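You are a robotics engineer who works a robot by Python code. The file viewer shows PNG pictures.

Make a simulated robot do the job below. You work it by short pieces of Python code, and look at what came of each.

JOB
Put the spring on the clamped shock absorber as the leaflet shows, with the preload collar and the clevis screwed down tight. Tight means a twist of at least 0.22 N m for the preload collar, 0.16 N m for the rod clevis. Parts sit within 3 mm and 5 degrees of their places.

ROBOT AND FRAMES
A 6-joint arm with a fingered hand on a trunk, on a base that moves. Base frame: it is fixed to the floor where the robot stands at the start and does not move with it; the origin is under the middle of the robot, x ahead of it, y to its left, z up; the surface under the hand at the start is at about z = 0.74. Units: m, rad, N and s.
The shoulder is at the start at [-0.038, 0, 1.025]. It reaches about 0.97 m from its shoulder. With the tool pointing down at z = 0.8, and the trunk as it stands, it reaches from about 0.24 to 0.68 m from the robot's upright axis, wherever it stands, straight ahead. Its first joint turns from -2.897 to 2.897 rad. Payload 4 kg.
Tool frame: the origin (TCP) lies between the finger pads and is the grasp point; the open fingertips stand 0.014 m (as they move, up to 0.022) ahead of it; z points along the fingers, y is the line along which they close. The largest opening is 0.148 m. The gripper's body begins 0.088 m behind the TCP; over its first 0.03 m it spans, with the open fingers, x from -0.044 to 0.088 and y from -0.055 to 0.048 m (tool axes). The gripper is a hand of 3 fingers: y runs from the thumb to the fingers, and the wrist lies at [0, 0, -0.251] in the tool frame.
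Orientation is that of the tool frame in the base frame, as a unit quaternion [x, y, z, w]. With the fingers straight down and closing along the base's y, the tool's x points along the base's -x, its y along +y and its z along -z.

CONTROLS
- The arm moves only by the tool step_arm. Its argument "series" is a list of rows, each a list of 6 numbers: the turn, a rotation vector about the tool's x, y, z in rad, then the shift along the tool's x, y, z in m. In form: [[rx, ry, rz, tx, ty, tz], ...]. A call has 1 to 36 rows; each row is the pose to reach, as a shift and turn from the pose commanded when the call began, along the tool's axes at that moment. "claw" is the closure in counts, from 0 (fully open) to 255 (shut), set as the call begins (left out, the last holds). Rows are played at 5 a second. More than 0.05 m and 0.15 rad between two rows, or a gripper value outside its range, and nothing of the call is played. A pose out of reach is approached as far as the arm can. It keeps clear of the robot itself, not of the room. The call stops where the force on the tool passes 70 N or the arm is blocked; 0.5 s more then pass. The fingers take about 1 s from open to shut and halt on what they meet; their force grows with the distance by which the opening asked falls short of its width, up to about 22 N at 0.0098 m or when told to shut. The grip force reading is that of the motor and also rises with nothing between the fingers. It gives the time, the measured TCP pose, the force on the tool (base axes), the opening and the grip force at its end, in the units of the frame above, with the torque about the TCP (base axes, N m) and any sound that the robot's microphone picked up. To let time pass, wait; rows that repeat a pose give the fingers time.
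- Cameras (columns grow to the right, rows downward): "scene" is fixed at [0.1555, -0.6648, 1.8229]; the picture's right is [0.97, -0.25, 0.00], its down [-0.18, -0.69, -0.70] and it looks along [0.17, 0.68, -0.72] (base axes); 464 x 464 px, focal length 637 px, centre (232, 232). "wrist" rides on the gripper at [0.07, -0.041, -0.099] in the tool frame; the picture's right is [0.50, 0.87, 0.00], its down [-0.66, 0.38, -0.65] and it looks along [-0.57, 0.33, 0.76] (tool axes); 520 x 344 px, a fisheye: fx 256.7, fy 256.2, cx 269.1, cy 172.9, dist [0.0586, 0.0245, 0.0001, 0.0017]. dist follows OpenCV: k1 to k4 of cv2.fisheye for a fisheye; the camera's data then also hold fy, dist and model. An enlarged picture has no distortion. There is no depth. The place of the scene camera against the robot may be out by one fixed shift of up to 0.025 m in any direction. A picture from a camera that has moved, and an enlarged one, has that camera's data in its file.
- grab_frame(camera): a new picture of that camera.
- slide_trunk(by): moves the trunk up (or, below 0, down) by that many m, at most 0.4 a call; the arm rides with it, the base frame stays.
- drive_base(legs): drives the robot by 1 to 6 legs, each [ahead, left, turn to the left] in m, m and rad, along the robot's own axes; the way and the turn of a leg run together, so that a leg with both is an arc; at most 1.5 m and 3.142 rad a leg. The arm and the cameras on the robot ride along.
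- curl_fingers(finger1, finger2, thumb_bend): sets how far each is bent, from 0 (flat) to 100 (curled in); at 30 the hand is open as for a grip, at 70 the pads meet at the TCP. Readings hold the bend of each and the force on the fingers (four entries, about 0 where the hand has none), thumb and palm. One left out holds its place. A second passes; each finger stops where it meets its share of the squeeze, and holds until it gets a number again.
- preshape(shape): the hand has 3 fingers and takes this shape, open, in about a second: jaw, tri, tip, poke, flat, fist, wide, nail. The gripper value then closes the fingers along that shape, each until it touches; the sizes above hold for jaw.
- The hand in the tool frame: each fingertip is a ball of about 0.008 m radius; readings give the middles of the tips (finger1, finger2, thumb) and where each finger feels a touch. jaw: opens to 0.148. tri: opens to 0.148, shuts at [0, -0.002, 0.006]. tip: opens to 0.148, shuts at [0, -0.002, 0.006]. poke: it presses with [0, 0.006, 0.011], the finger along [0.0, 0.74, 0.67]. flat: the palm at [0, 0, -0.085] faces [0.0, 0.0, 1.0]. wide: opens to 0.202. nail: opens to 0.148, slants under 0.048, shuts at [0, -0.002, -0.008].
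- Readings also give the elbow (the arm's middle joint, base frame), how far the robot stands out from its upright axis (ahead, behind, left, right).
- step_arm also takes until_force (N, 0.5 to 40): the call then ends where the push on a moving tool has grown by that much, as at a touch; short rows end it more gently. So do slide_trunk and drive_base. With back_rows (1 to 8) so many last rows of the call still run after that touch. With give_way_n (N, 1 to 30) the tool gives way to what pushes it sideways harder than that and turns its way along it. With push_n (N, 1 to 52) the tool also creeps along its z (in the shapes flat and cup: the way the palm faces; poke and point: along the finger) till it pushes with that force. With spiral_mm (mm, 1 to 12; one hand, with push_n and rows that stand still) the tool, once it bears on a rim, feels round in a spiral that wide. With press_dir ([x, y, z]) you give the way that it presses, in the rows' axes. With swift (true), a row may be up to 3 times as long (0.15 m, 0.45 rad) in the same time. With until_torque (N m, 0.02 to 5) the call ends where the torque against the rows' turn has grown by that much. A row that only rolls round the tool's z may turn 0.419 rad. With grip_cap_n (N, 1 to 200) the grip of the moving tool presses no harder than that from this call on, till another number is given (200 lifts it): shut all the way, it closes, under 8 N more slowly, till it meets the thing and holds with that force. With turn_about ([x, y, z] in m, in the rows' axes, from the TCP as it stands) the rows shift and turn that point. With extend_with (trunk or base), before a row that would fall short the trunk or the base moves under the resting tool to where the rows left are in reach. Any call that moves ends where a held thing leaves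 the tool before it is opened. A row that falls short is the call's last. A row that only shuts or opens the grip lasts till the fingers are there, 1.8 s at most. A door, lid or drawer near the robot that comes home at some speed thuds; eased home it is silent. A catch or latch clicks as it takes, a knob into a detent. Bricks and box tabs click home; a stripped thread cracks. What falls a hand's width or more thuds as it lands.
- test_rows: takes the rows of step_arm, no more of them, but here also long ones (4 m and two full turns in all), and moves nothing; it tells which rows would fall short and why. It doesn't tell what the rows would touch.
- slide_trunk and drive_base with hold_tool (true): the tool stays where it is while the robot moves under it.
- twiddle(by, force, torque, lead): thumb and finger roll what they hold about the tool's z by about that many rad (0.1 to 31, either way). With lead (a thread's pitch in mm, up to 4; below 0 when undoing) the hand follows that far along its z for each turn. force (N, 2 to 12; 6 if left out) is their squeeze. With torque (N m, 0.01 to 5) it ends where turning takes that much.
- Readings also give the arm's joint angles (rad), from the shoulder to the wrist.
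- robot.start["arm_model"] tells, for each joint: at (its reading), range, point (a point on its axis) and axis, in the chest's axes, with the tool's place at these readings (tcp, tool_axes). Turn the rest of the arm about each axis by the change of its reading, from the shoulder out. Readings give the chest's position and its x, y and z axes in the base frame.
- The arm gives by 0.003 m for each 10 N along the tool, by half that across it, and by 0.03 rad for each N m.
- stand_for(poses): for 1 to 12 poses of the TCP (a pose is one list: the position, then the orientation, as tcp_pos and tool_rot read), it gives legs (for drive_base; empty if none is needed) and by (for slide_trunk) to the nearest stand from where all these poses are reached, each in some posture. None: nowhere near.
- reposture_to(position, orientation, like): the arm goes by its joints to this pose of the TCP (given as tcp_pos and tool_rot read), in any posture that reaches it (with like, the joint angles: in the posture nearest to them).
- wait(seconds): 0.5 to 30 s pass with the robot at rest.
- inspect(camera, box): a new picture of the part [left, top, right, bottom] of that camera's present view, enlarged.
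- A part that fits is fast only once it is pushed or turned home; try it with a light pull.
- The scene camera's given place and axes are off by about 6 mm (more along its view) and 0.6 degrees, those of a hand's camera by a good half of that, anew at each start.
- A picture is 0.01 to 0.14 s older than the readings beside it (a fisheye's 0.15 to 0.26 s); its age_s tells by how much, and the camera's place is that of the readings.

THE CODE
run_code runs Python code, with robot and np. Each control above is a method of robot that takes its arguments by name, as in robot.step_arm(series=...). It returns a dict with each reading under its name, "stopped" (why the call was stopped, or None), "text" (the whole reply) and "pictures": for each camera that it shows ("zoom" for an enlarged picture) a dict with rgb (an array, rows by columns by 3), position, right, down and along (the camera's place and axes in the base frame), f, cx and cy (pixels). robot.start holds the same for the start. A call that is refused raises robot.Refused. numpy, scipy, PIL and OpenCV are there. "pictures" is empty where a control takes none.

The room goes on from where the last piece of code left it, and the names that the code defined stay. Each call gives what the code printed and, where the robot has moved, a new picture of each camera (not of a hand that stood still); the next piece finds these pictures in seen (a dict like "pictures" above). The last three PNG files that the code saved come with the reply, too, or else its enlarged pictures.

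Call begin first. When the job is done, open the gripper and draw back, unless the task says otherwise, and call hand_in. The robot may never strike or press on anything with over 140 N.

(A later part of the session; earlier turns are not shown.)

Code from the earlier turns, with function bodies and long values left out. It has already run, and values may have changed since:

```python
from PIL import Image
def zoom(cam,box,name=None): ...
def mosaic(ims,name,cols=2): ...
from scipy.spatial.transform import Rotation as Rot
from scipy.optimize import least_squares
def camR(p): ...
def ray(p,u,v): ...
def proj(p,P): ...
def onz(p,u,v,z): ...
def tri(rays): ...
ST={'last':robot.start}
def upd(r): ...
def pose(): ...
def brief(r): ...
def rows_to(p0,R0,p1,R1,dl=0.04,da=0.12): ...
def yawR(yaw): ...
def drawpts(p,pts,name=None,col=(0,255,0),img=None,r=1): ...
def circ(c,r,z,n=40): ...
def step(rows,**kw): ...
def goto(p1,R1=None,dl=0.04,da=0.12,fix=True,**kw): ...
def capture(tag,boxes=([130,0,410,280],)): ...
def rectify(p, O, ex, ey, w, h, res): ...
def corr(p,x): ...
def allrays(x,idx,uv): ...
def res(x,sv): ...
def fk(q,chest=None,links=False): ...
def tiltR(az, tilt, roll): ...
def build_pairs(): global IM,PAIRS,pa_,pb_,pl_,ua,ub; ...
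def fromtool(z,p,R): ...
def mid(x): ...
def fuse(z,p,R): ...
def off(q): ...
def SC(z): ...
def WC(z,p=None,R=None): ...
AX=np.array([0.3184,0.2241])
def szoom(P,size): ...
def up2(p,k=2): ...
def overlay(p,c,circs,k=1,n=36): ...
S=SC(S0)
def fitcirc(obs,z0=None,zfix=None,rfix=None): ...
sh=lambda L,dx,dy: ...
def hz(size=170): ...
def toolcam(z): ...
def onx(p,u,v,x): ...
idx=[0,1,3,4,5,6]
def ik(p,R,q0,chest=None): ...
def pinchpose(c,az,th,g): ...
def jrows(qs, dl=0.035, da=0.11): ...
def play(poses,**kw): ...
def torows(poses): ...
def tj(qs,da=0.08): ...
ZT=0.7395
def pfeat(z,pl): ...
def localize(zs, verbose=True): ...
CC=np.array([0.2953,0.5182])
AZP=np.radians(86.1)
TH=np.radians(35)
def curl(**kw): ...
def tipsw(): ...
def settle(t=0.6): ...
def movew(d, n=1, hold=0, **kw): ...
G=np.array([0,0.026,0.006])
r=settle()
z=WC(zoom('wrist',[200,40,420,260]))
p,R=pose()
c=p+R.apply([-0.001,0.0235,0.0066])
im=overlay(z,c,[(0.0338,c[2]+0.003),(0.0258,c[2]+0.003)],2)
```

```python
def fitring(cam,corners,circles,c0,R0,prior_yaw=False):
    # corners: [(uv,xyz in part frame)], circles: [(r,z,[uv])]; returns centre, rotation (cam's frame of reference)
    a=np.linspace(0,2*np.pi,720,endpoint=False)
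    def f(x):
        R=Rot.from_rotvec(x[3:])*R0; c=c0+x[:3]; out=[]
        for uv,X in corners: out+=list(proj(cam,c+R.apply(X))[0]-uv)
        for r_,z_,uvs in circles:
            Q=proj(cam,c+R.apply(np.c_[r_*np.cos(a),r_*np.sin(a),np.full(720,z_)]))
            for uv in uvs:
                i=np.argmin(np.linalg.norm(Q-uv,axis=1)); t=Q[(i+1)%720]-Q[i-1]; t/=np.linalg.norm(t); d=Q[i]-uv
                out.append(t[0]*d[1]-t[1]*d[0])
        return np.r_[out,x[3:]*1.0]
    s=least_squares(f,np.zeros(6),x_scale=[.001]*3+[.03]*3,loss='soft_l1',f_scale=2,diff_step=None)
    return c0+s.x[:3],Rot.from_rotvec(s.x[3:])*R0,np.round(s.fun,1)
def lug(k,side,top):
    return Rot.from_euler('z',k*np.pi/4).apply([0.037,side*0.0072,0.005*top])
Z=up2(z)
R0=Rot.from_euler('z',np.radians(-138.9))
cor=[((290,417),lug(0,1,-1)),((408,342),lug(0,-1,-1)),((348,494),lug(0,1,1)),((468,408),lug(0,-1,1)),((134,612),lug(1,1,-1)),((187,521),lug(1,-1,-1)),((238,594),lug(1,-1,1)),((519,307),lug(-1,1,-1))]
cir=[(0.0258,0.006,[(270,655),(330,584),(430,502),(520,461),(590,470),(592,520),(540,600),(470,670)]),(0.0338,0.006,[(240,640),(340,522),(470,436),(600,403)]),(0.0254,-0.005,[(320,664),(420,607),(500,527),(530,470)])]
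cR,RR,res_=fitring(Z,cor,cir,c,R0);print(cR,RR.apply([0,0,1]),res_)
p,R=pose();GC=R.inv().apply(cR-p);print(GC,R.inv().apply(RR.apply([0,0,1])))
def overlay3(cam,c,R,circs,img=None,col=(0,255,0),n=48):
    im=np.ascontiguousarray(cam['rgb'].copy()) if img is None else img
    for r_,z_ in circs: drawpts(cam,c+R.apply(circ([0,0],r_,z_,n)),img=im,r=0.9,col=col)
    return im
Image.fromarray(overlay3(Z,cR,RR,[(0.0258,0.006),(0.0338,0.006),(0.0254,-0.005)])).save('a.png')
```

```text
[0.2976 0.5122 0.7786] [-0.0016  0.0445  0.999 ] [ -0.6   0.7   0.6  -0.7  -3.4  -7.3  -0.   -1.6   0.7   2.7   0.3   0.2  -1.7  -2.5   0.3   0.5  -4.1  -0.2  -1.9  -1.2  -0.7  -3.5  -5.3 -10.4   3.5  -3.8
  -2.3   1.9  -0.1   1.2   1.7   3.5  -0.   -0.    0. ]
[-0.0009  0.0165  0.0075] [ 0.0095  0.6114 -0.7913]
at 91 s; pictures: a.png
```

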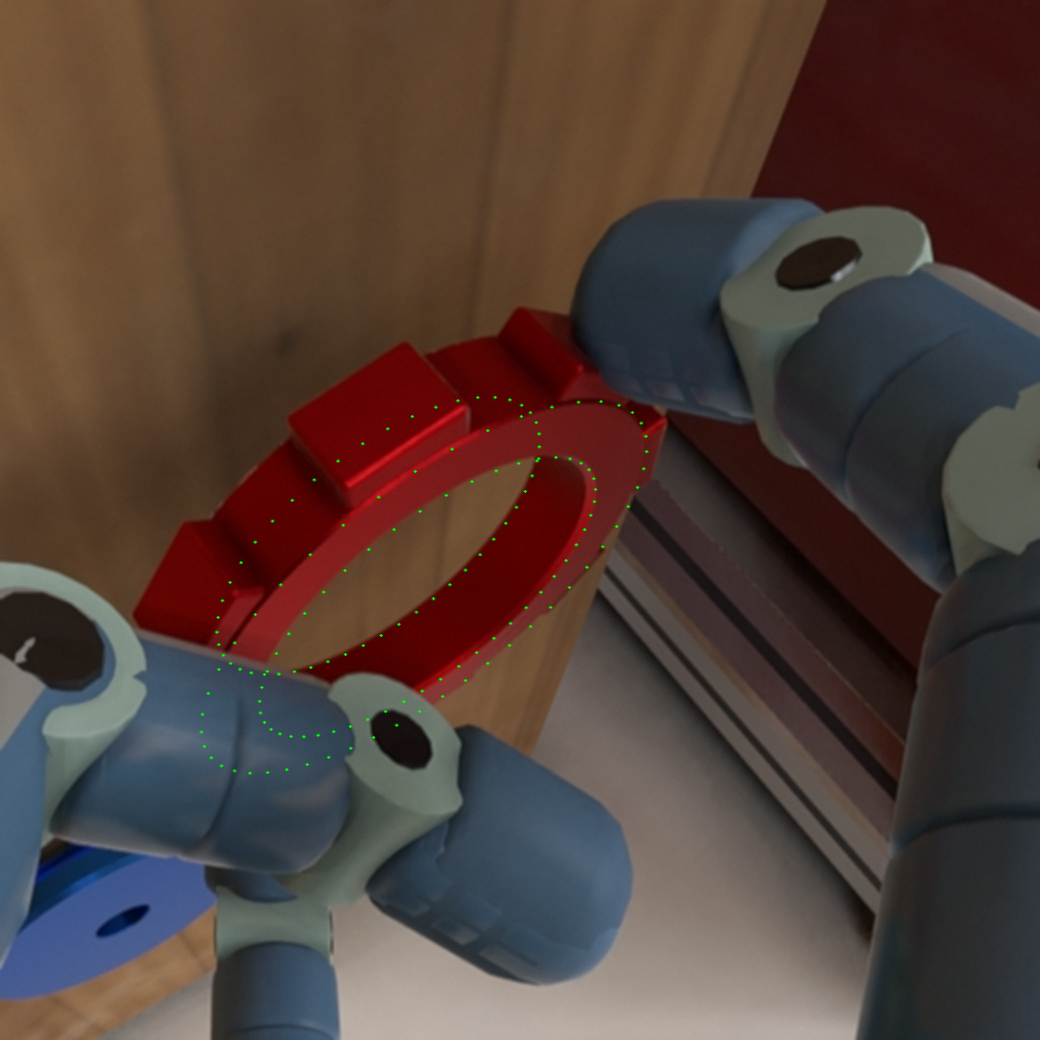

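```python
E1=onz(S,60,243,ZT);E2=onz(S,333,464,ZT);print(E1,E2)
tt=(E1-E2)[:2];tt/=np.linalg.norm(tt);nn2=np.array([tt[1],-tt[0]]);dE=nn2@E1[:2];print(tt,nn2,dE,np.degrees(np.arctan2(nn2[1],nn2[0])))
SP=nn2*(dE+0.046)+tt*(-0.275);print(SP)
def lin(a,b,dl=0.03,da=0.08):
    (p0,R0),(p1,R1)=a,b
    rv=(R0.inv()*R1).as_rotvec(); n=int(max(1,np.ceil(np.linalg.norm(p1-p0)/dl),np.ceil(np.linalg.norm(rv)/da)))
    return [(p0+(p1-p0)*(i+1)/n,R0*Rot.from_rotvec(rv*(i+1)/n)) for i in range(n)]
def path(ws,dl=0.03,da=0.08):
    out=[];a=pose()
    for b in ws: out+=lin(a,b,dl,da);a=b
    return out
def check(P,every=3):
    q=np.array(ST['last']['joint angles'],float)
    for i,(p,R) in enumerate(P):
        q,e=ik(p,R,q)
        if i%every==0 or i==len(P)-1:
            L=fk(q,links=True)[2]
            seg=np.r_[np.linspace(L[3],L[5],20),np.linspace(L[5],p-R.apply([0,0,0.14]),8)]
            d=np.hypot(np.hypot(seg[:,0]-AX[0],seg[:,1]-AX[1]),np.maximum(0,seg[:,2]-1.024)).min()
            print(i,np.round(p,3),np.round(q[idx],2),round(e,4),'arm-rod',round(d,3))
TH2=np.radians(37.5);AZ2=np.radians(36)
P=path([pinchpose([0.2976,0.512,1.10],AZP,TH2,GC),pinchpose([0.33,0.22,1.10],np.radians(70),TH2,GC),pinchpose([*SP,1.08],AZ2,TH2,GC),pinchpose([*SP,0.80],AZ2,TH2,GC)])
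check(P);print(len(P))
```

```text
[0.0227 0.4356 0.7395] [ 0.4551 -0.2215  0.7395]
[-0.5497  0.8354] [0.8354 0.5497] 0.2584435053387832 33.343735275459096
[ 0.4055 -0.0624]
0 [0.295 0.494 0.804] [-0.1   1.03  1.47 -1.76 -0.42  1.1 ] 0.0 arm-rod 0.121
3 [0.295 0.494 0.892] [-0.09  0.85  1.55 -1.95 -0.45  1.31] 0.0 arm-rod 0.146
6 [0.295 0.494 0.979] [-0.09  0.69  1.57 -2.16 -0.52  1.56] 0.0 arm-rod 0.193
9 [0.295 0.494 1.067] [-0.09  0.56  1.53 -2.35 -0.63  1.78] 0.0 arm-rod 0.243
12 [0.301 0.436 1.096] [-0.01  0.43  1.67 -2.32 -0.64  1.74] 0.0 arm-rod 0.225
15 [0.309 0.349 1.096] [ 0.13  0.31  1.86 -2.22 -0.63  1.58] 0.0 arm-rod 0.19
18 [0.318 0.262 1.096] [ 0.3   0.23  1.99 -2.15 -0.67  1.44] 0.0 arm-rod 0.19
21 [0.33  0.176 1.094] [ 0.49  0.19  2.07 -2.11 -0.7   1.34] 0.0 arm-rod 0.222
24 [0.35  0.093 1.088] [ 0.67  0.19  2.1  -2.06 -0.69  1.3 ] 0.0 arm-rod 0.267
27 [0.37  0.011 1.082] [ 0.83  0.22  2.09 -2.04 -0.69  1.29] 0.0 arm-rod 0.323
30 [ 0.391 -0.072  1.076] [ 0.97  0.28  2.04 -2.03 -0.67  1.31] 0.0 arm-rod 0.383
33 [ 0.391 -0.072  0.992] [ 0.96  0.45  2.09 -1.73 -0.6   0.96] 0.0 arm-rod 0.355
36 [ 0.391 -0.072  0.908] [ 0.94  0.65  2.09 -1.43 -0.59  0.62] 0.0 arm-rod 0.346
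39 [ 0.391 -0.072  0.824] [ 0.93  0.86  2.02 -1.2  -0.62  0.35] 0.0 arm-rod 0.346
40 [ 0.391 -0.072  0.796] [ 0.92  0.94  1.99 -1.15 -0.64  0.29] 0.0 arm-rod 0.346
41
at 91 s; pictures: none, as the robot has not moved
```

```python
P=path([pinchpose([0.2976,0.512,1.11],AZP,TH2,GC)],dl=0.022)
r=play(P);print(r['finger forces'],r['fingertips'])
P=path([pinchpose([0.33,0.22,1.11],np.radians(70),TH2,GC),pinchpose([*SP,1.08],AZ2,TH2,GC)],dl=0.022)
r=play(P);print(r['finger forces'],r['fingertips'])
P=path([pinchpose([*SP,0.80],AZ2,TH2,GC)],dl=0.02)
r=play(P);r=settle();brief(r);print(r['finger forces'],r['fingertips'])
z=WC(zoom('wrist',[200,40,420,260]));Z=up2(z)
p,R=pose();RC_t=Rot.from_quat([0.036,0.953,0.302,0.009]).inv()*RR
Image.fromarray(overlay3(Z,p+R.apply(GC),R*RC_t,[(0.0258,0.006),(0.0338,0.006),(0.0254,-0.005)])).save('a.png')
s=szoom([*SP,0.76],130);im=overlay(s,SP,[(0.037,ZT)],2)
drawpts(up2(s),[[*(nn2*dE+tt*t),ZT] for t in np.linspace(-0.45,-0.1,30)],img=im,col=(255,255,0));Image.fromarray(im).save('b.png')
```

```text
STOP stopped in row 6: the held thing left the tool; the commanded pose is now the measured one
[0.0, 0.0, 0.0, 0.0, 0.0, 0.0] [[0.0289, 0.0176, 0.0046], [-0.0319, 0.0187, 0.0047], [0.0003, 0.0293, -0.0391]]
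[0.0, 0.0, 0.0, 0.0, 0.1, 0.1] [[0.029, 0.0173, 0.0041], [-0.0319, 0.0187, 0.0047], [0.0003, 0.0293, -0.0391]]
{'time_s': 102.8, 'stopped': None, 'tcp_pos': [0.3894, -0.0691, 0.7991], 'tool_rot': [0.433, 0.844, 0.282, 0.145], 'ft_force': [0.4, -0.4, 0.4], 'ft_torque': [0.0, -0.03, 0.04], 'grip_width': 0.0384, 'grasp_force': 0.1, 'joint angles': [0.918, 0.925, 0.0, 1.998, -1.145, -0.627, 0.3]}
[0.1, 0.0, 0.0, 0.1, 0.0, 0.0] [[0.029, 0.0173, 0.0041], [-0.0319, 0.0187, 0.0047], [0.0003, 0.0293, -0.0391]]
at 103 s; pictures: scene, wrist, a.png, b.png
```

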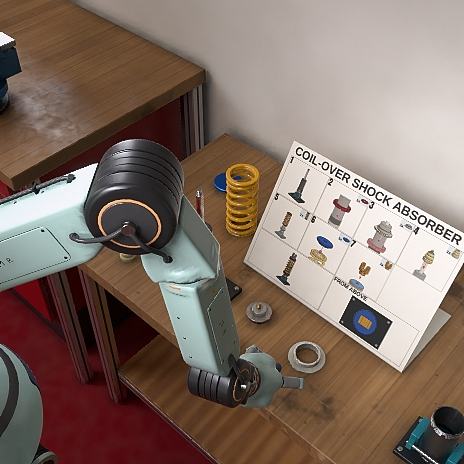

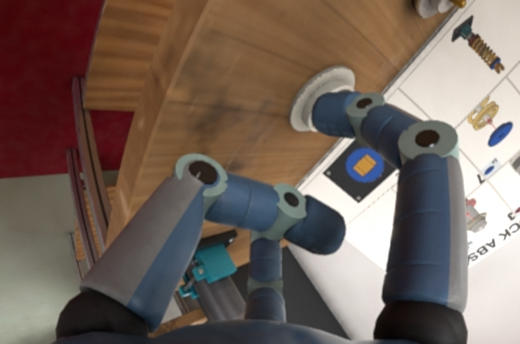

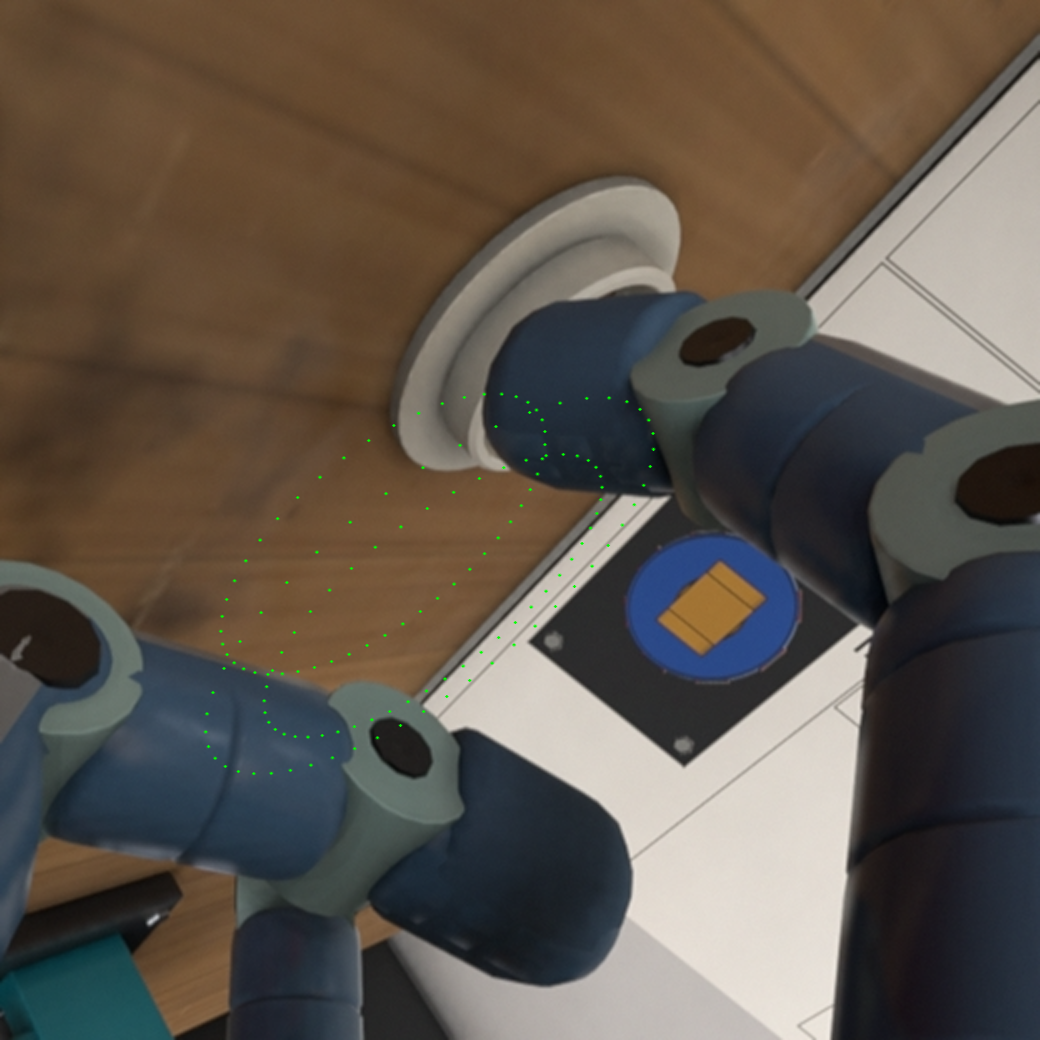

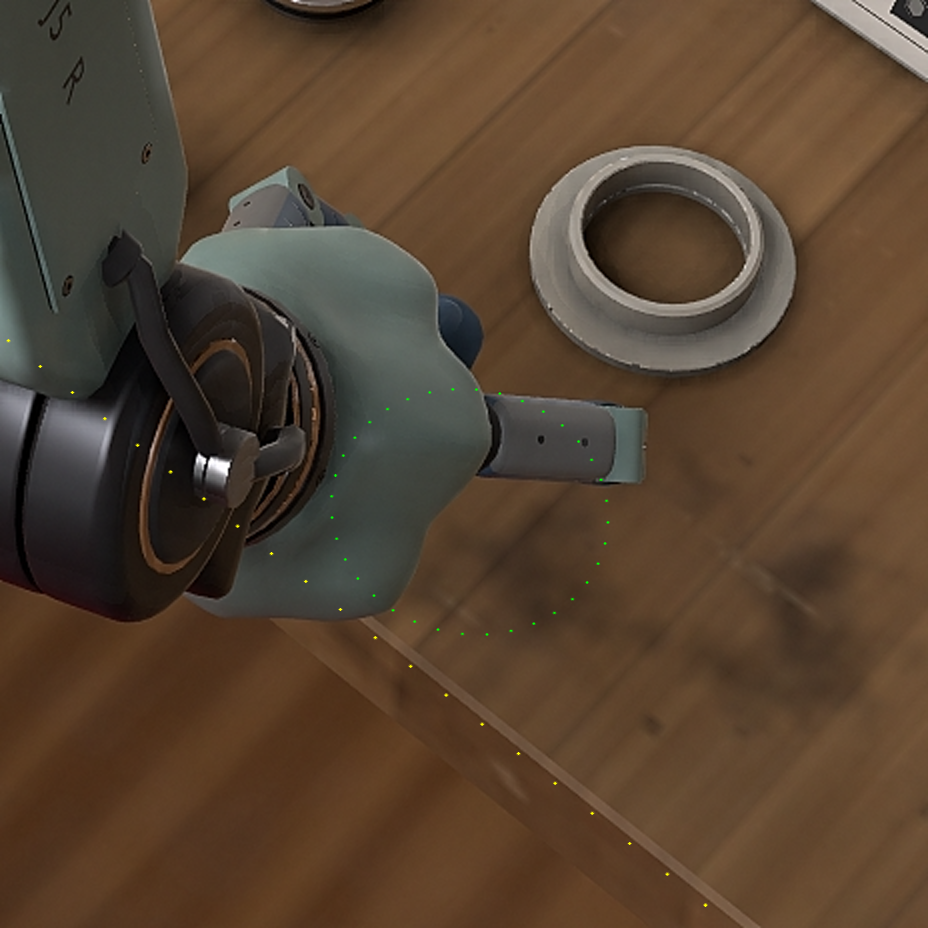

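```python
class Halt(Exception): pass
def play(poses,ok=False,**kw):
    r=None
    while poses:
        p0,R0=pose(); ch,poses=poses[:36],poses[36:]
        rows=[list(map(float,np.r_[(R0.inv()*R).as_rotvec(),R0.inv().apply(p-p0)])) for p,R in ch]
        r=step(rows,**kw)
        if r['stopped']:
            print('STOP',r['stopped'])
            if not ok: print(r['text']); raise Halt(r['stopped'])
            break
    return r
p,R=pose()
r=play(path([(p+[0,0,0.28],R)]))
r=curl(finger1=30,finger2=30,thumb_bend=30);r=settle()
s=szoom([0.28,0.47,0.75],170);Image.fromarray(up2(s)['rgb']).save('a.png')
```

```text
bend [37.0, 37.0, 65.0] tips [[0.0594, 0.0343, 0.0085], [-0.059, 0.0334, 0.0064], [0.0, -0.0324, 0.0126]] F [0.1, 0.0, 0.1, 0.0, 0.1, 0.0] None []
at 107 s; pictures: scene, wrist, a.png
```

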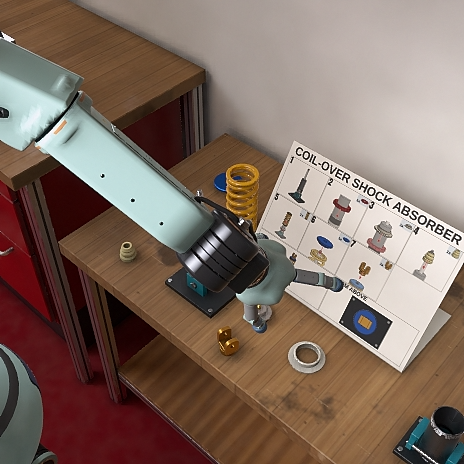

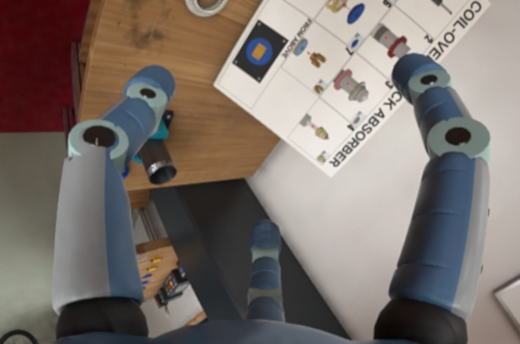

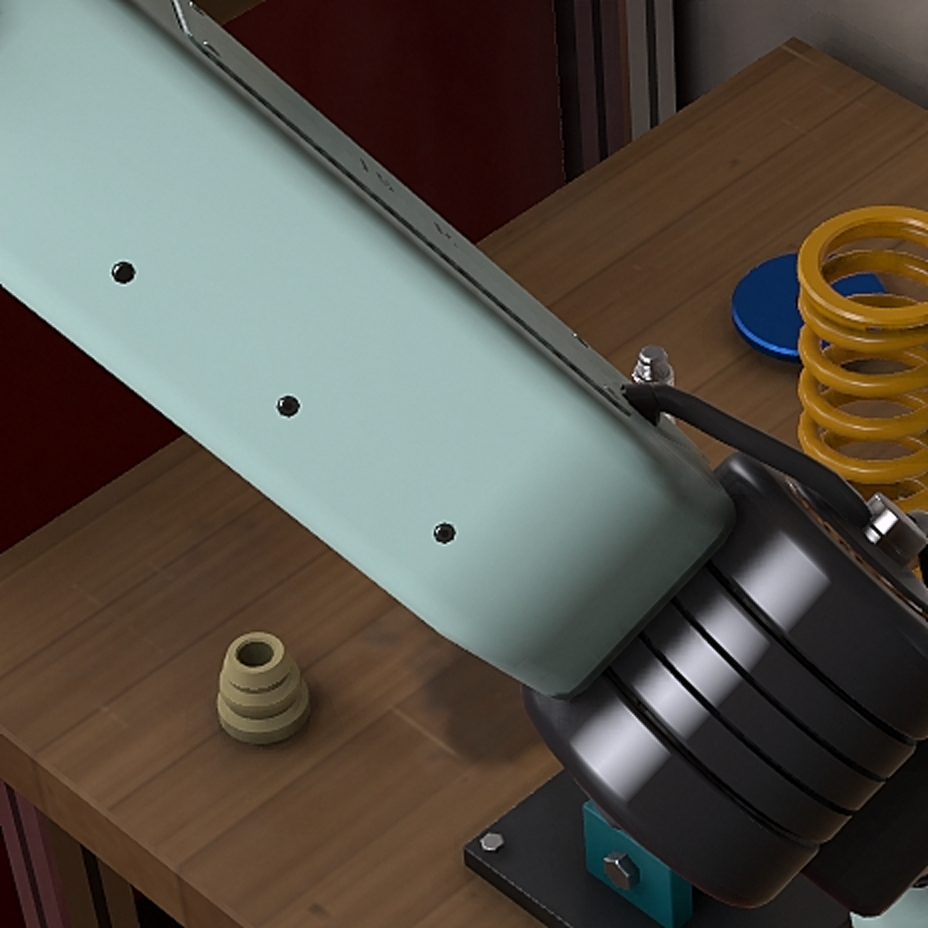

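```python
P=path([pinchpose([0.36,0.05,1.16],np.radians(55),TH,G),pinchpose([0.31,0.25,1.16],np.radians(80),TH,G),pinchpose([0.27,0.42,1.12],np.radians(90),np.radians(25),G)])
check(P,4)
r=play(P);r=settle()
s=szoom([0.28,0.47,0.75],170);Image.fromarray(up2(s)['rgb']).save('a.png')
```

```text
0 [ 0.381 -0.053  1.092] [ 0.95  0.24  2.04 -2.1  -0.71  1.37] 0.0 arm-rod 0.376
4 [0.346 0.03  1.15 ] [ 0.81  0.1   2.01 -2.3  -0.88  1.48] 0.0 arm-rod 0.355
8 [0.323 0.142 1.15 ] [ 0.57  0.1   1.99 -2.32 -0.88  1.49] 0.0 arm-rod 0.289
12 [0.3   0.254 1.144] [ 0.31  0.17  1.89 -2.39 -0.86  1.58] 0.0 arm-rod 0.243
16 [0.276 0.366 1.12 ] [ 0.03  0.31  1.71 -2.62 -0.82  1.88] 0.0 arm-rod 0.239
17 [0.27  0.394 1.114] [-0.03  0.35  1.64 -2.68 -0.84  1.95] 0.0 arm-rod 0.249
at 112 s; pictures: scene, wrist, a.png
```

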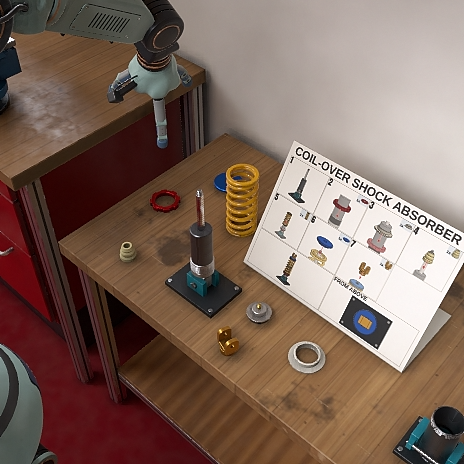

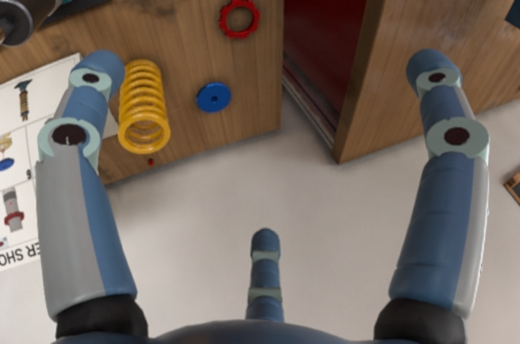

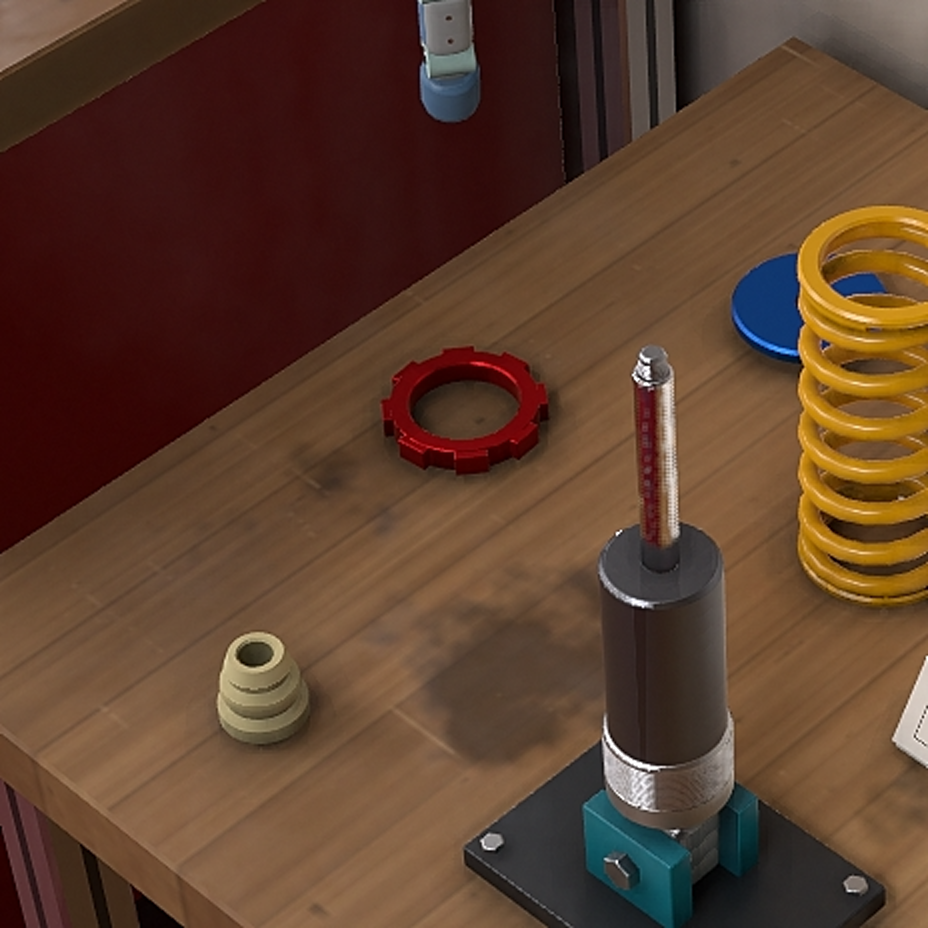

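```python
s=szoom([0.285,0.515,0.745],38)
c=onz(s,232,232,0.7515);print(c)
r=play(path([pinchpose([0.285,0.515,0.87],AZP,np.radians(30),G)],dl=0.025));r=settle()
z=WC(zoom('wrist',[160,0,320,160]));Z=up2(z)
Image.fromarray(Z['rgb']).save('a.png');Image.fromarray(up2(s)['rgb']).save('b.png')
```

```text
[0.2819 0.5133 0.7515]
at 115 s; pictures: scene, wrist, a.png, b.png
```

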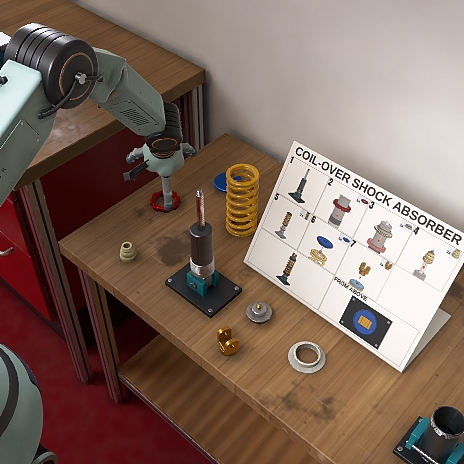

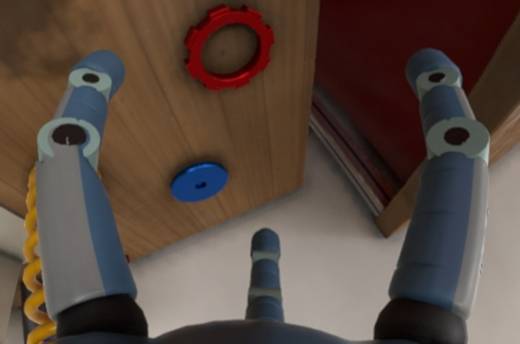

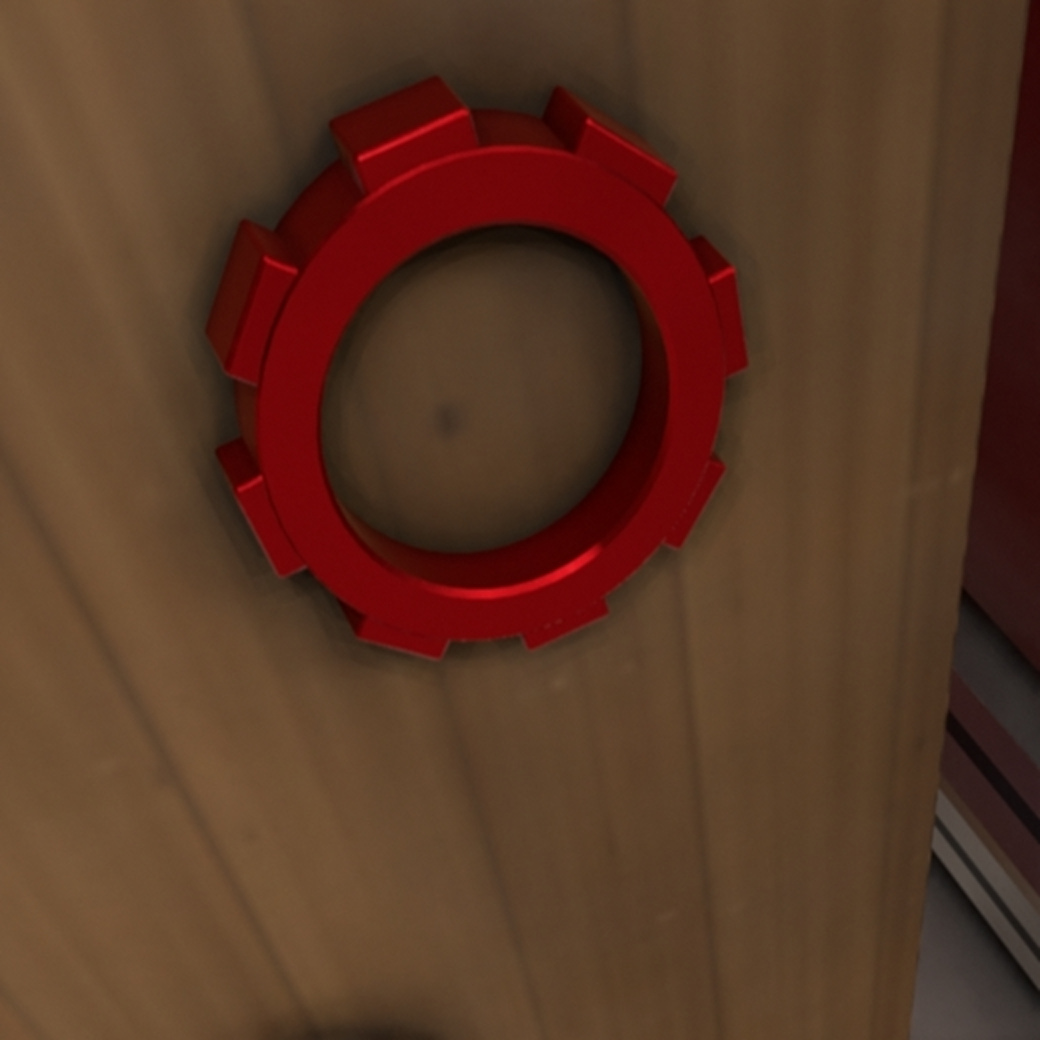

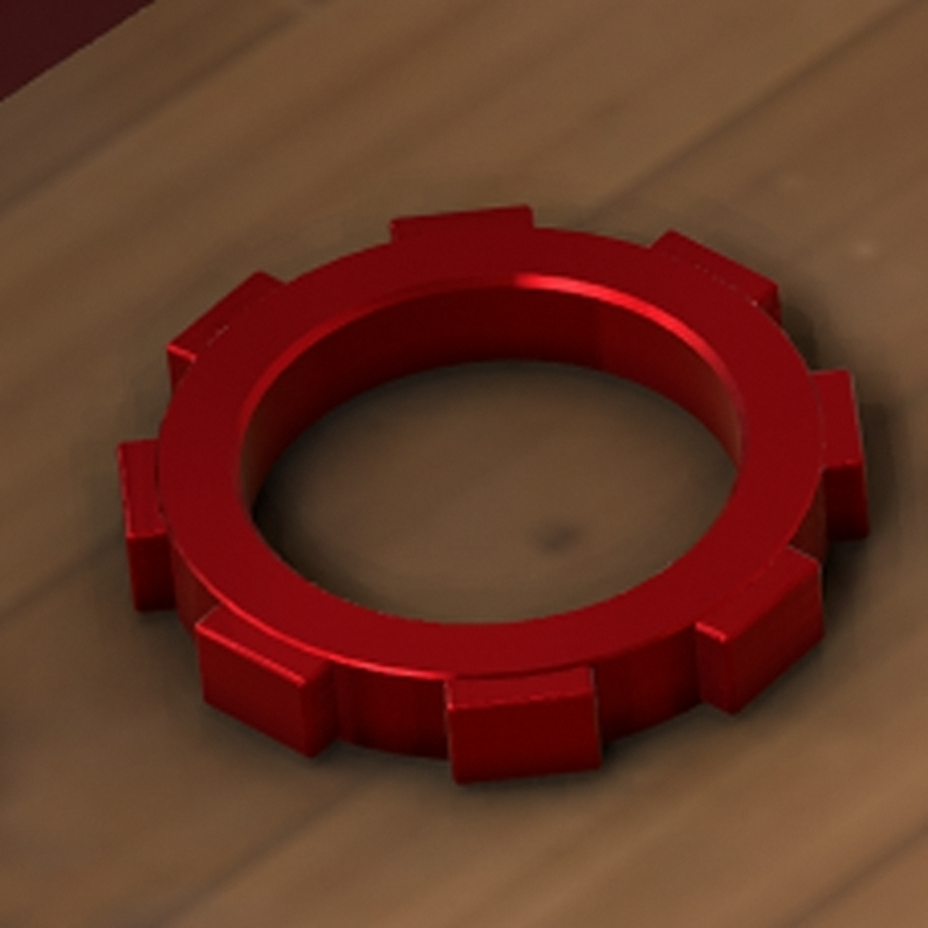

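```python
tops=[(357,157),(471,110),(589,117),(677,175),(735,268),(747,366),(725,462),(678,548),(608,611),(529,649),(441,658),(358,637),(282,576),(236,488),(226,371),(267,257)]
Pt=np.array([onz(Z,*uv,0.7500) for uv in tops]); c=Pt.mean(0); print(c)
m=(Pt[0::2]+Pt[1::2])/2; print(np.degrees(np.arctan2(m[:,1]-c[1],m[:,0]-c[0]))%45,np.hypot(*(m-c)[:,:2].T))
CC=c[:2]
s2=up2(s)
for b,t in [((455,783),(452,704)),((601,768),(594,688)),((135,611),(127,537)),((733,714),(725,636))]:
    pb=onz(s2,*b,ZT+0.0005); o,d=ray(s2,*t); k=((pb-o)[:2]@d[:2])/(d[:2]@d[:2]); print('lug height',(o+k*d-pb)[2])
for az in (63.6,108.6):
    print(az);check(path([pinchpose([*CC,0.87],np.radians(az),np.radians(33),G),pinchpose([*CC,0.748],np.radians(az),np.radians(33),G)]),2)
```

```text
[0.2846 0.5148 0.75  ]
[39.4866 39.8505 39.6844 40.0949 39.6351 40.2022 39.9312 39.9566] [0.037  0.0371 0.0372 0.0367 0.0369 0.0373 0.0371 0.0371]
lug height 0.010861990129852561
lug height 0.011059846671491957
lug height 0.010227654574975986
lug height 0.010806269572084082
63.6
0 [0.283 0.491 0.86 ] [-0.15  0.88  1.55 -2.11 -0.34  1.55] 0.0 arm-rod 0.162
2 [0.278 0.492 0.861] [-0.18  0.86  1.62 -1.86 -0.23  1.46] 0.0 arm-rod 0.171
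4 [0.273 0.492 0.861] [-0.22  0.84  1.68 -1.35 -0.13  1.11] 0.0 arm-rod 0.186
6 [0.273 0.492 0.812] [-0.21  0.95  1.64 -0.93 -0.16  0.69] 0.0 arm-rod 0.179
8 [0.273 0.492 0.763] [-0.21  1.06  1.58 -0.72 -0.19  0.48] 0.0 arm-rod 0.175
9 [0.273 0.492 0.739] [-0.21  1.12  1.54 -0.66 -0.21  0.41] 0.0 arm-rod 0.175
108.6
0 [0.287 0.491 0.86 ] [-0.11  0.91  1.48 -2.2  -0.47  1.49] 0.0 arm-rod 0.153
2 [0.29  0.491 0.861] [-0.08  0.95  1.4  -2.23 -0.6   1.37] 0.0 arm-rod 0.144
4 [0.293 0.491 0.861] [-0.06  0.99  1.3  -2.28 -0.73  1.28] 0.0 arm-rod 0.139
6 [0.293 0.491 0.812] [-0.06  1.09  1.25 -2.23 -0.7   1.22] 0.0 arm-rod 0.117
8 [0.293 0.491 0.763] [-0.06  1.2   1.18 -2.2  -0.67  1.17] 0.0 arm-rod 0.102
9 [0.293 0.491 0.739] [-0.06  1.26  1.14 -2.19 -0.67  1.15] 0.0 arm-rod 0.097
at 115 s; pictures: none, as the robot has not moved
```

```python
AZP=np.radians(62.35);TH=np.radians(35);G=np.array([0,0.0245,0.006])
robot.curl_fingers(thumb_bend=100);robot.curl_fingers(finger1=44,finger2=44);r=settle()
r=play(path([pinchpose([*CC,0.80],np.radians(75),TH,G),pinchpose([*CC,0.765],AZP,TH,G)],dl=0.012,da=0.04));r=settle();brief(r)
p,R=pose();c=p+R.apply(G);print(c,r['fingertips'])
r=movew([CC[0]-c[0],CC[1]-c[1],0.755-c[2]],n=3);r=settle();p,R=pose();print(p+R.apply(G),tipsw())
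r=movew([0,0,-0.012],n=12,until_force=2.0);print(r['stopped'],r['finger forces'],r.get('touch'));p,R=pose();print(p+R.apply(G),tipsw())
z=WC(zoom('wrist',[200,40,420,260]));Z=up2(z)
Image.fromarray(overlay(z,CC,[(0.0338,0.7512),(0.0258,0.7512)],2)).save('a.png')
```

```text
{'time_s': 121.7, 'stopped': None, 'tcp_pos': [0.2721, 0.4953, 0.757], 'tool_rot': [0.227, 0.926, 0.293, 0.07], 'ft_force': [-0.7, 0.3, -0.1], 'ft_torque': [-0.02, 0.01, 0.0], 'grip_width': 0.0514, 'grasp_force': 0.0, 'joint angles': [-0.213, 1.077, 0.0, 1.59, -0.562, -0.244, 0.335]}
[0.283  0.5161 0.7662] [[0.0488, 0.0274, 0.0064], [-0.0484, 0.0287, 0.0058], [0.0, 0.0296, -0.0384]]
[0.2856 0.5133 0.7547] [[0.2435 0.5382 0.7562]
 [0.3301 0.4939 0.7571]
 [0.2758 0.4943 0.7939]]
stopped in row 11: the force on the tool changed by as much as was asked; the commanded pose now lies on the row's line, as far along as the tool got [0.0, 2.5, 0.1, 0.0, 0.0, 0.0] [None, [-0.0511, 0.0238, 0.0154], None]
[0.2853 0.5132 0.7479] [[0.2432 0.5381 0.7494]
 [0.3285 0.4936 0.7496]
 [0.2755 0.4942 0.7871]]
at 126 s; pictures: scene, wrist, a.png
```

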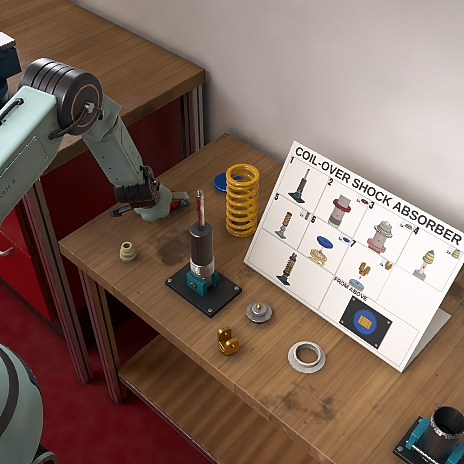

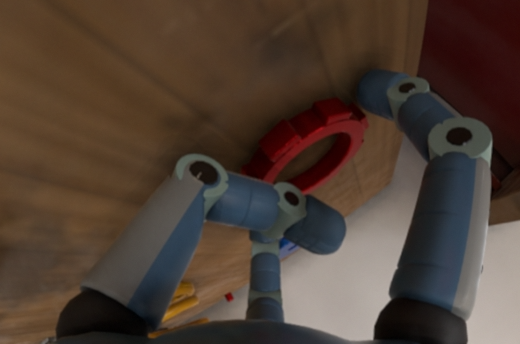

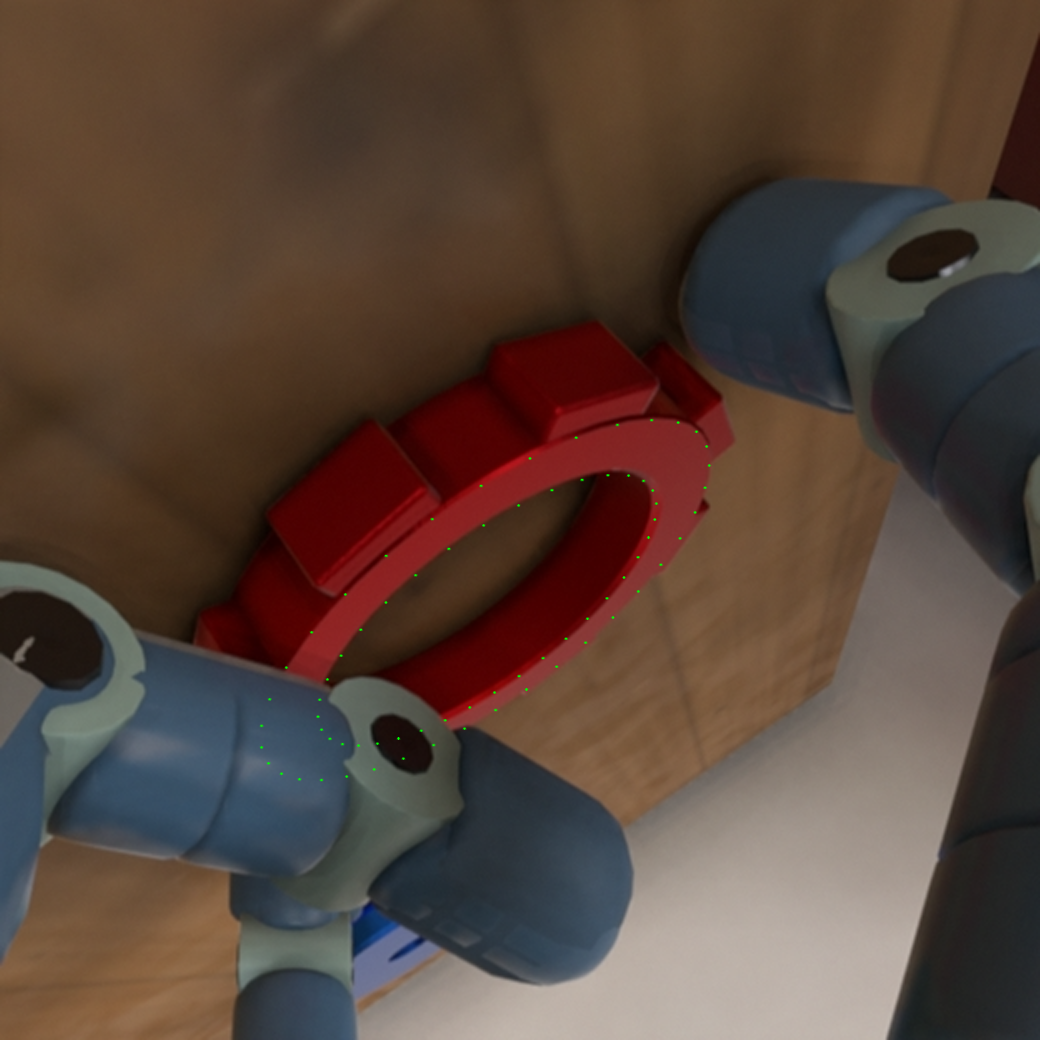

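```python
r=movew([-0.0003,0.0015,0.001],n=2)
r=curl(finger1=47,finger2=47);r=curl(finger1=54,finger2=54);r=settle();print(r['finger forces'],r['fingertips'],r['touch'],r['mean force'])
ims=[zoom('wrist',[240,70,400,230])['rgb']]
r=movew([0,0,0.010],n=6);print(r['stopped'],r['finger forces'],r['fingertips'],r.get('touch'),r['ft_force'])
for i in range(5):
    r=settle([0.5,2,4,6,8][i]);print(r['time_s'],r['finger forces'],r['fingertips'][:2],r.get('touch'),r['mean force'])
    ims.append(zoom('wrist',[240,70,400,230])['rgb'])
mosaic(ims,'a.png',3)
```

```text
bend [49.0, 48.0, 100.0] tips [[0.0415, 0.0241, 0.0062], [-0.0408, 0.0236, 0.0065], [0.0, 0.0296, -0.0384]] F [2.5, 3.4, 0.0, 0.0, 0.1, 0.0] None [('touch', [[0.042, 0.0219, 0.0124], [-0.0427, 0.0211, 0.0146], None])]
bend [49.0, 50.0, 100.0] tips [[0.0394, 0.0228, 0.007], [-0.0396, 0.0231, 0.0057], [0.0, 0.0296, -0.0384]] F [7.4, 7.5, 0.0, 0.0, 0.1, 0.1] None [('touch', [[0.0388, 0.0212, 0.0113], [-0.0381, 0.0209, 0.0108], None])]
[7.3, 7.6, 0.0, 0.1, 0.0, 0.1] [[0.0394, 0.0228, 0.007], [-0.0396, 0.0231, 0.0057], [0.0, 0.0296, -0.0384]] [[0.0387, 0.0213, 0.0111], [-0.0387, 0.0209, 0.0113], None] [0.61, 0.95, 6.84]
stopped in row 3: the held thing left the tool; the commanded pose is now the measured one [6.2, 7.1, 0.0, 0.0, 0.0, 0.0] [[0.039, 0.0213, 0.0069], [-0.0386, 0.0199, 0.0054], [0.0, 0.0296, -0.0384]] [[0.0358, 0.02, 0.0086], [-0.0358, 0.02, 0.0096], None] [0.3, 0.4, 2.6]
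130.8 [6.5, 7.2, 0.0, 0.0, 0.0, 0.1] [[0.039, 0.0213, 0.0069], [-0.0386, 0.0199, 0.0054]] [[0.0365, 0.0202, 0.0085], [-0.0356, 0.02, 0.0095], None] [-0.06, 0.2, 2.22]
132.8 [6.7, 7.2, 0.1, 0.0, 0.0, 0.1] [[0.039, 0.0213, 0.0069], [-0.0383, 0.021, 0.0064]] [[0.0359, 0.02, 0.0096], [-0.0361, 0.0207, 0.0084], None] [-0.09, 0.21, 2.53]
136.8 [6.7, 7.3, 0.1, 0.1, 0.0, 0.0] [[0.039, 0.0213, 0.0069], [-0.0383, 0.021, 0.0064]] [[0.036, 0.0196, 0.0091], [-0.0365, 0.0199, 0.0082], None] [-0.05, 0.07, 2.56]
142.8 [6.7, 7.4, 0.0, 0.0, 0.0, 0.0] [[0.039, 0.0213, 0.0069], [-0.0383, 0.021, 0.0064]] [[0.0366, 0.0199, 0.0093], [-0.0365, 0.0196, 0.0093], None] [-0.05, 0.17, 2.76]
150.8 [6.8, 7.2, 0.0, 0.0, 0.1, 0.1] [[0.039, 0.0213, 0.0069], [-0.0383, 0.021, 0.0064]] [[0.0359, 0.0201, 0.0083], [-0.0361, 0.021, 0.0086], None] [-0.05, 0.05, 2.61]
at 151 s; pictures: scene, wrist, a.png
```

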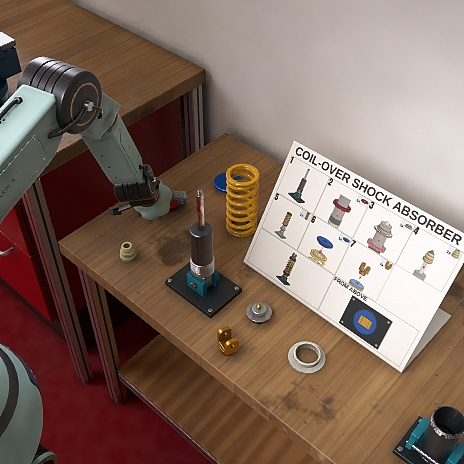

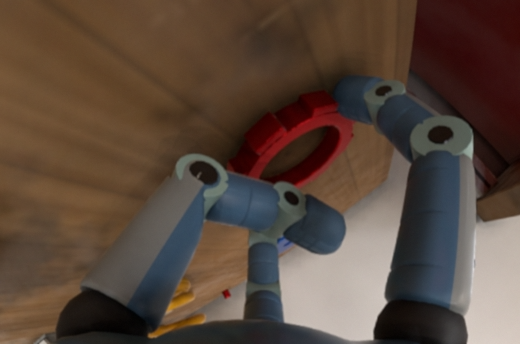

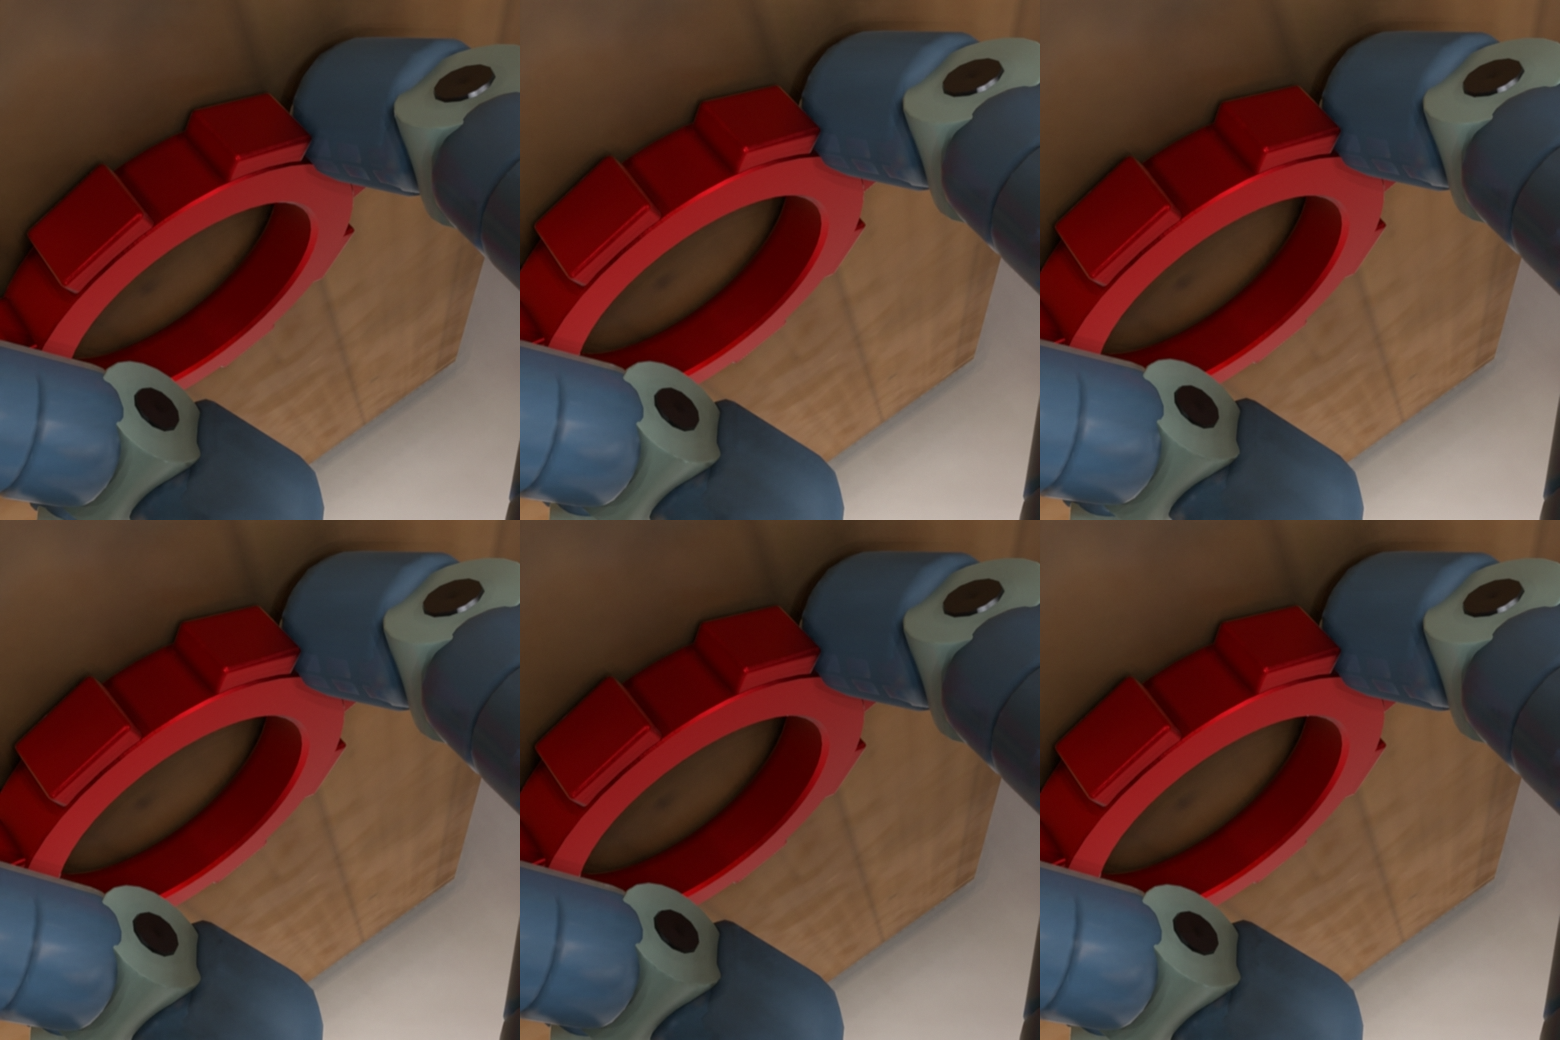

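```python
r=movew([0,0,0.008],n=6);print(r['stopped'],r['finger forces'],r['fingertips'],r.get('touch'),r['ft_force'],r['tcp_pos'])
ims=[]
for i in range(6):
    r=settle([0.5,1,2,4,6,8][i]);print(r['time_s'],r['finger forces'],r['fingertips'][:2],r.get('touch'),r['mean force'])
    ims.append(zoom('wrist',[240,70,400,230])['rgb'])
mosaic(ims,'a.png',3)
```

```text
None [5.7, 5.8, 0.0, 0.0, 0.1, 0.0] [[0.0407, 0.0199, 0.0064], [-0.0385, 0.0196, 0.0057], [0.0, 0.0296, -0.0384]] [[0.035, 0.0203, 0.0072], [-0.0338, 0.0198, 0.0068], None] [-0.1, -0.6, -1.0] [0.274, 0.4942, 0.7506]
152.9 [5.6, 5.8, 0.0, 0.0, 0.0, 0.1] [[0.0407, 0.0199, 0.0064], [-0.0385, 0.0196, 0.0057]] [[0.0339, 0.0193, 0.0074], [-0.0346, 0.0198, 0.0061], None] [-0.15, 0.12, -0.83]
153.9 [5.6, 5.7, 0.1, 0.0, 0.0, 0.0] [[0.0407, 0.0199, 0.0064], [-0.0385, 0.0196, 0.0057]] [[0.0338, 0.0195, 0.0063], [-0.0337, 0.0194, 0.0067], None] [-0.18, 0.03, -0.58]
155.9 [5.6, 5.8, 0.0, 0.0, 0.1, 0.0] [[0.0407, 0.0199, 0.0064], [-0.0385, 0.0196, 0.0057]] [[0.0343, 0.02, 0.0076], [-0.034, 0.0206, 0.0066], None] [0.09, -0.01, -0.52]
159.9 [5.5, 5.8, 0.1, 0.1, 0.1, 0.1] [[0.0407, 0.0199, 0.0064], [-0.0385, 0.0196, 0.0057]] [[0.0336, 0.0195, 0.0071], [-0.0341, 0.0204, 0.0068], None] [0.03, 0.07, -0.76]
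165.9 [5.7, 5.8, 0.0, 0.1, 0.0, 0.1] [[0.0407, 0.0199, 0.0064], [-0.0385, 0.0196, 0.0057]] [[0.0338, 0.0195, 0.0068], [-0.0339, 0.0201, 0.0073], None] [0.06, -0.14, -0.69]
173.9 [5.6, 5.9, 0.1, 0.0, 0.1, 0.0] [[0.0407, 0.0199, 0.0064], [-0.0385, 0.0196, 0.0057]] [[0.034, 0.02, 0.0066], [-0.0351, 0.0207, 0.0074], None] [0.01, 0.04, -0.67]
at 174 s; pictures: scene, wrist, a.png
```

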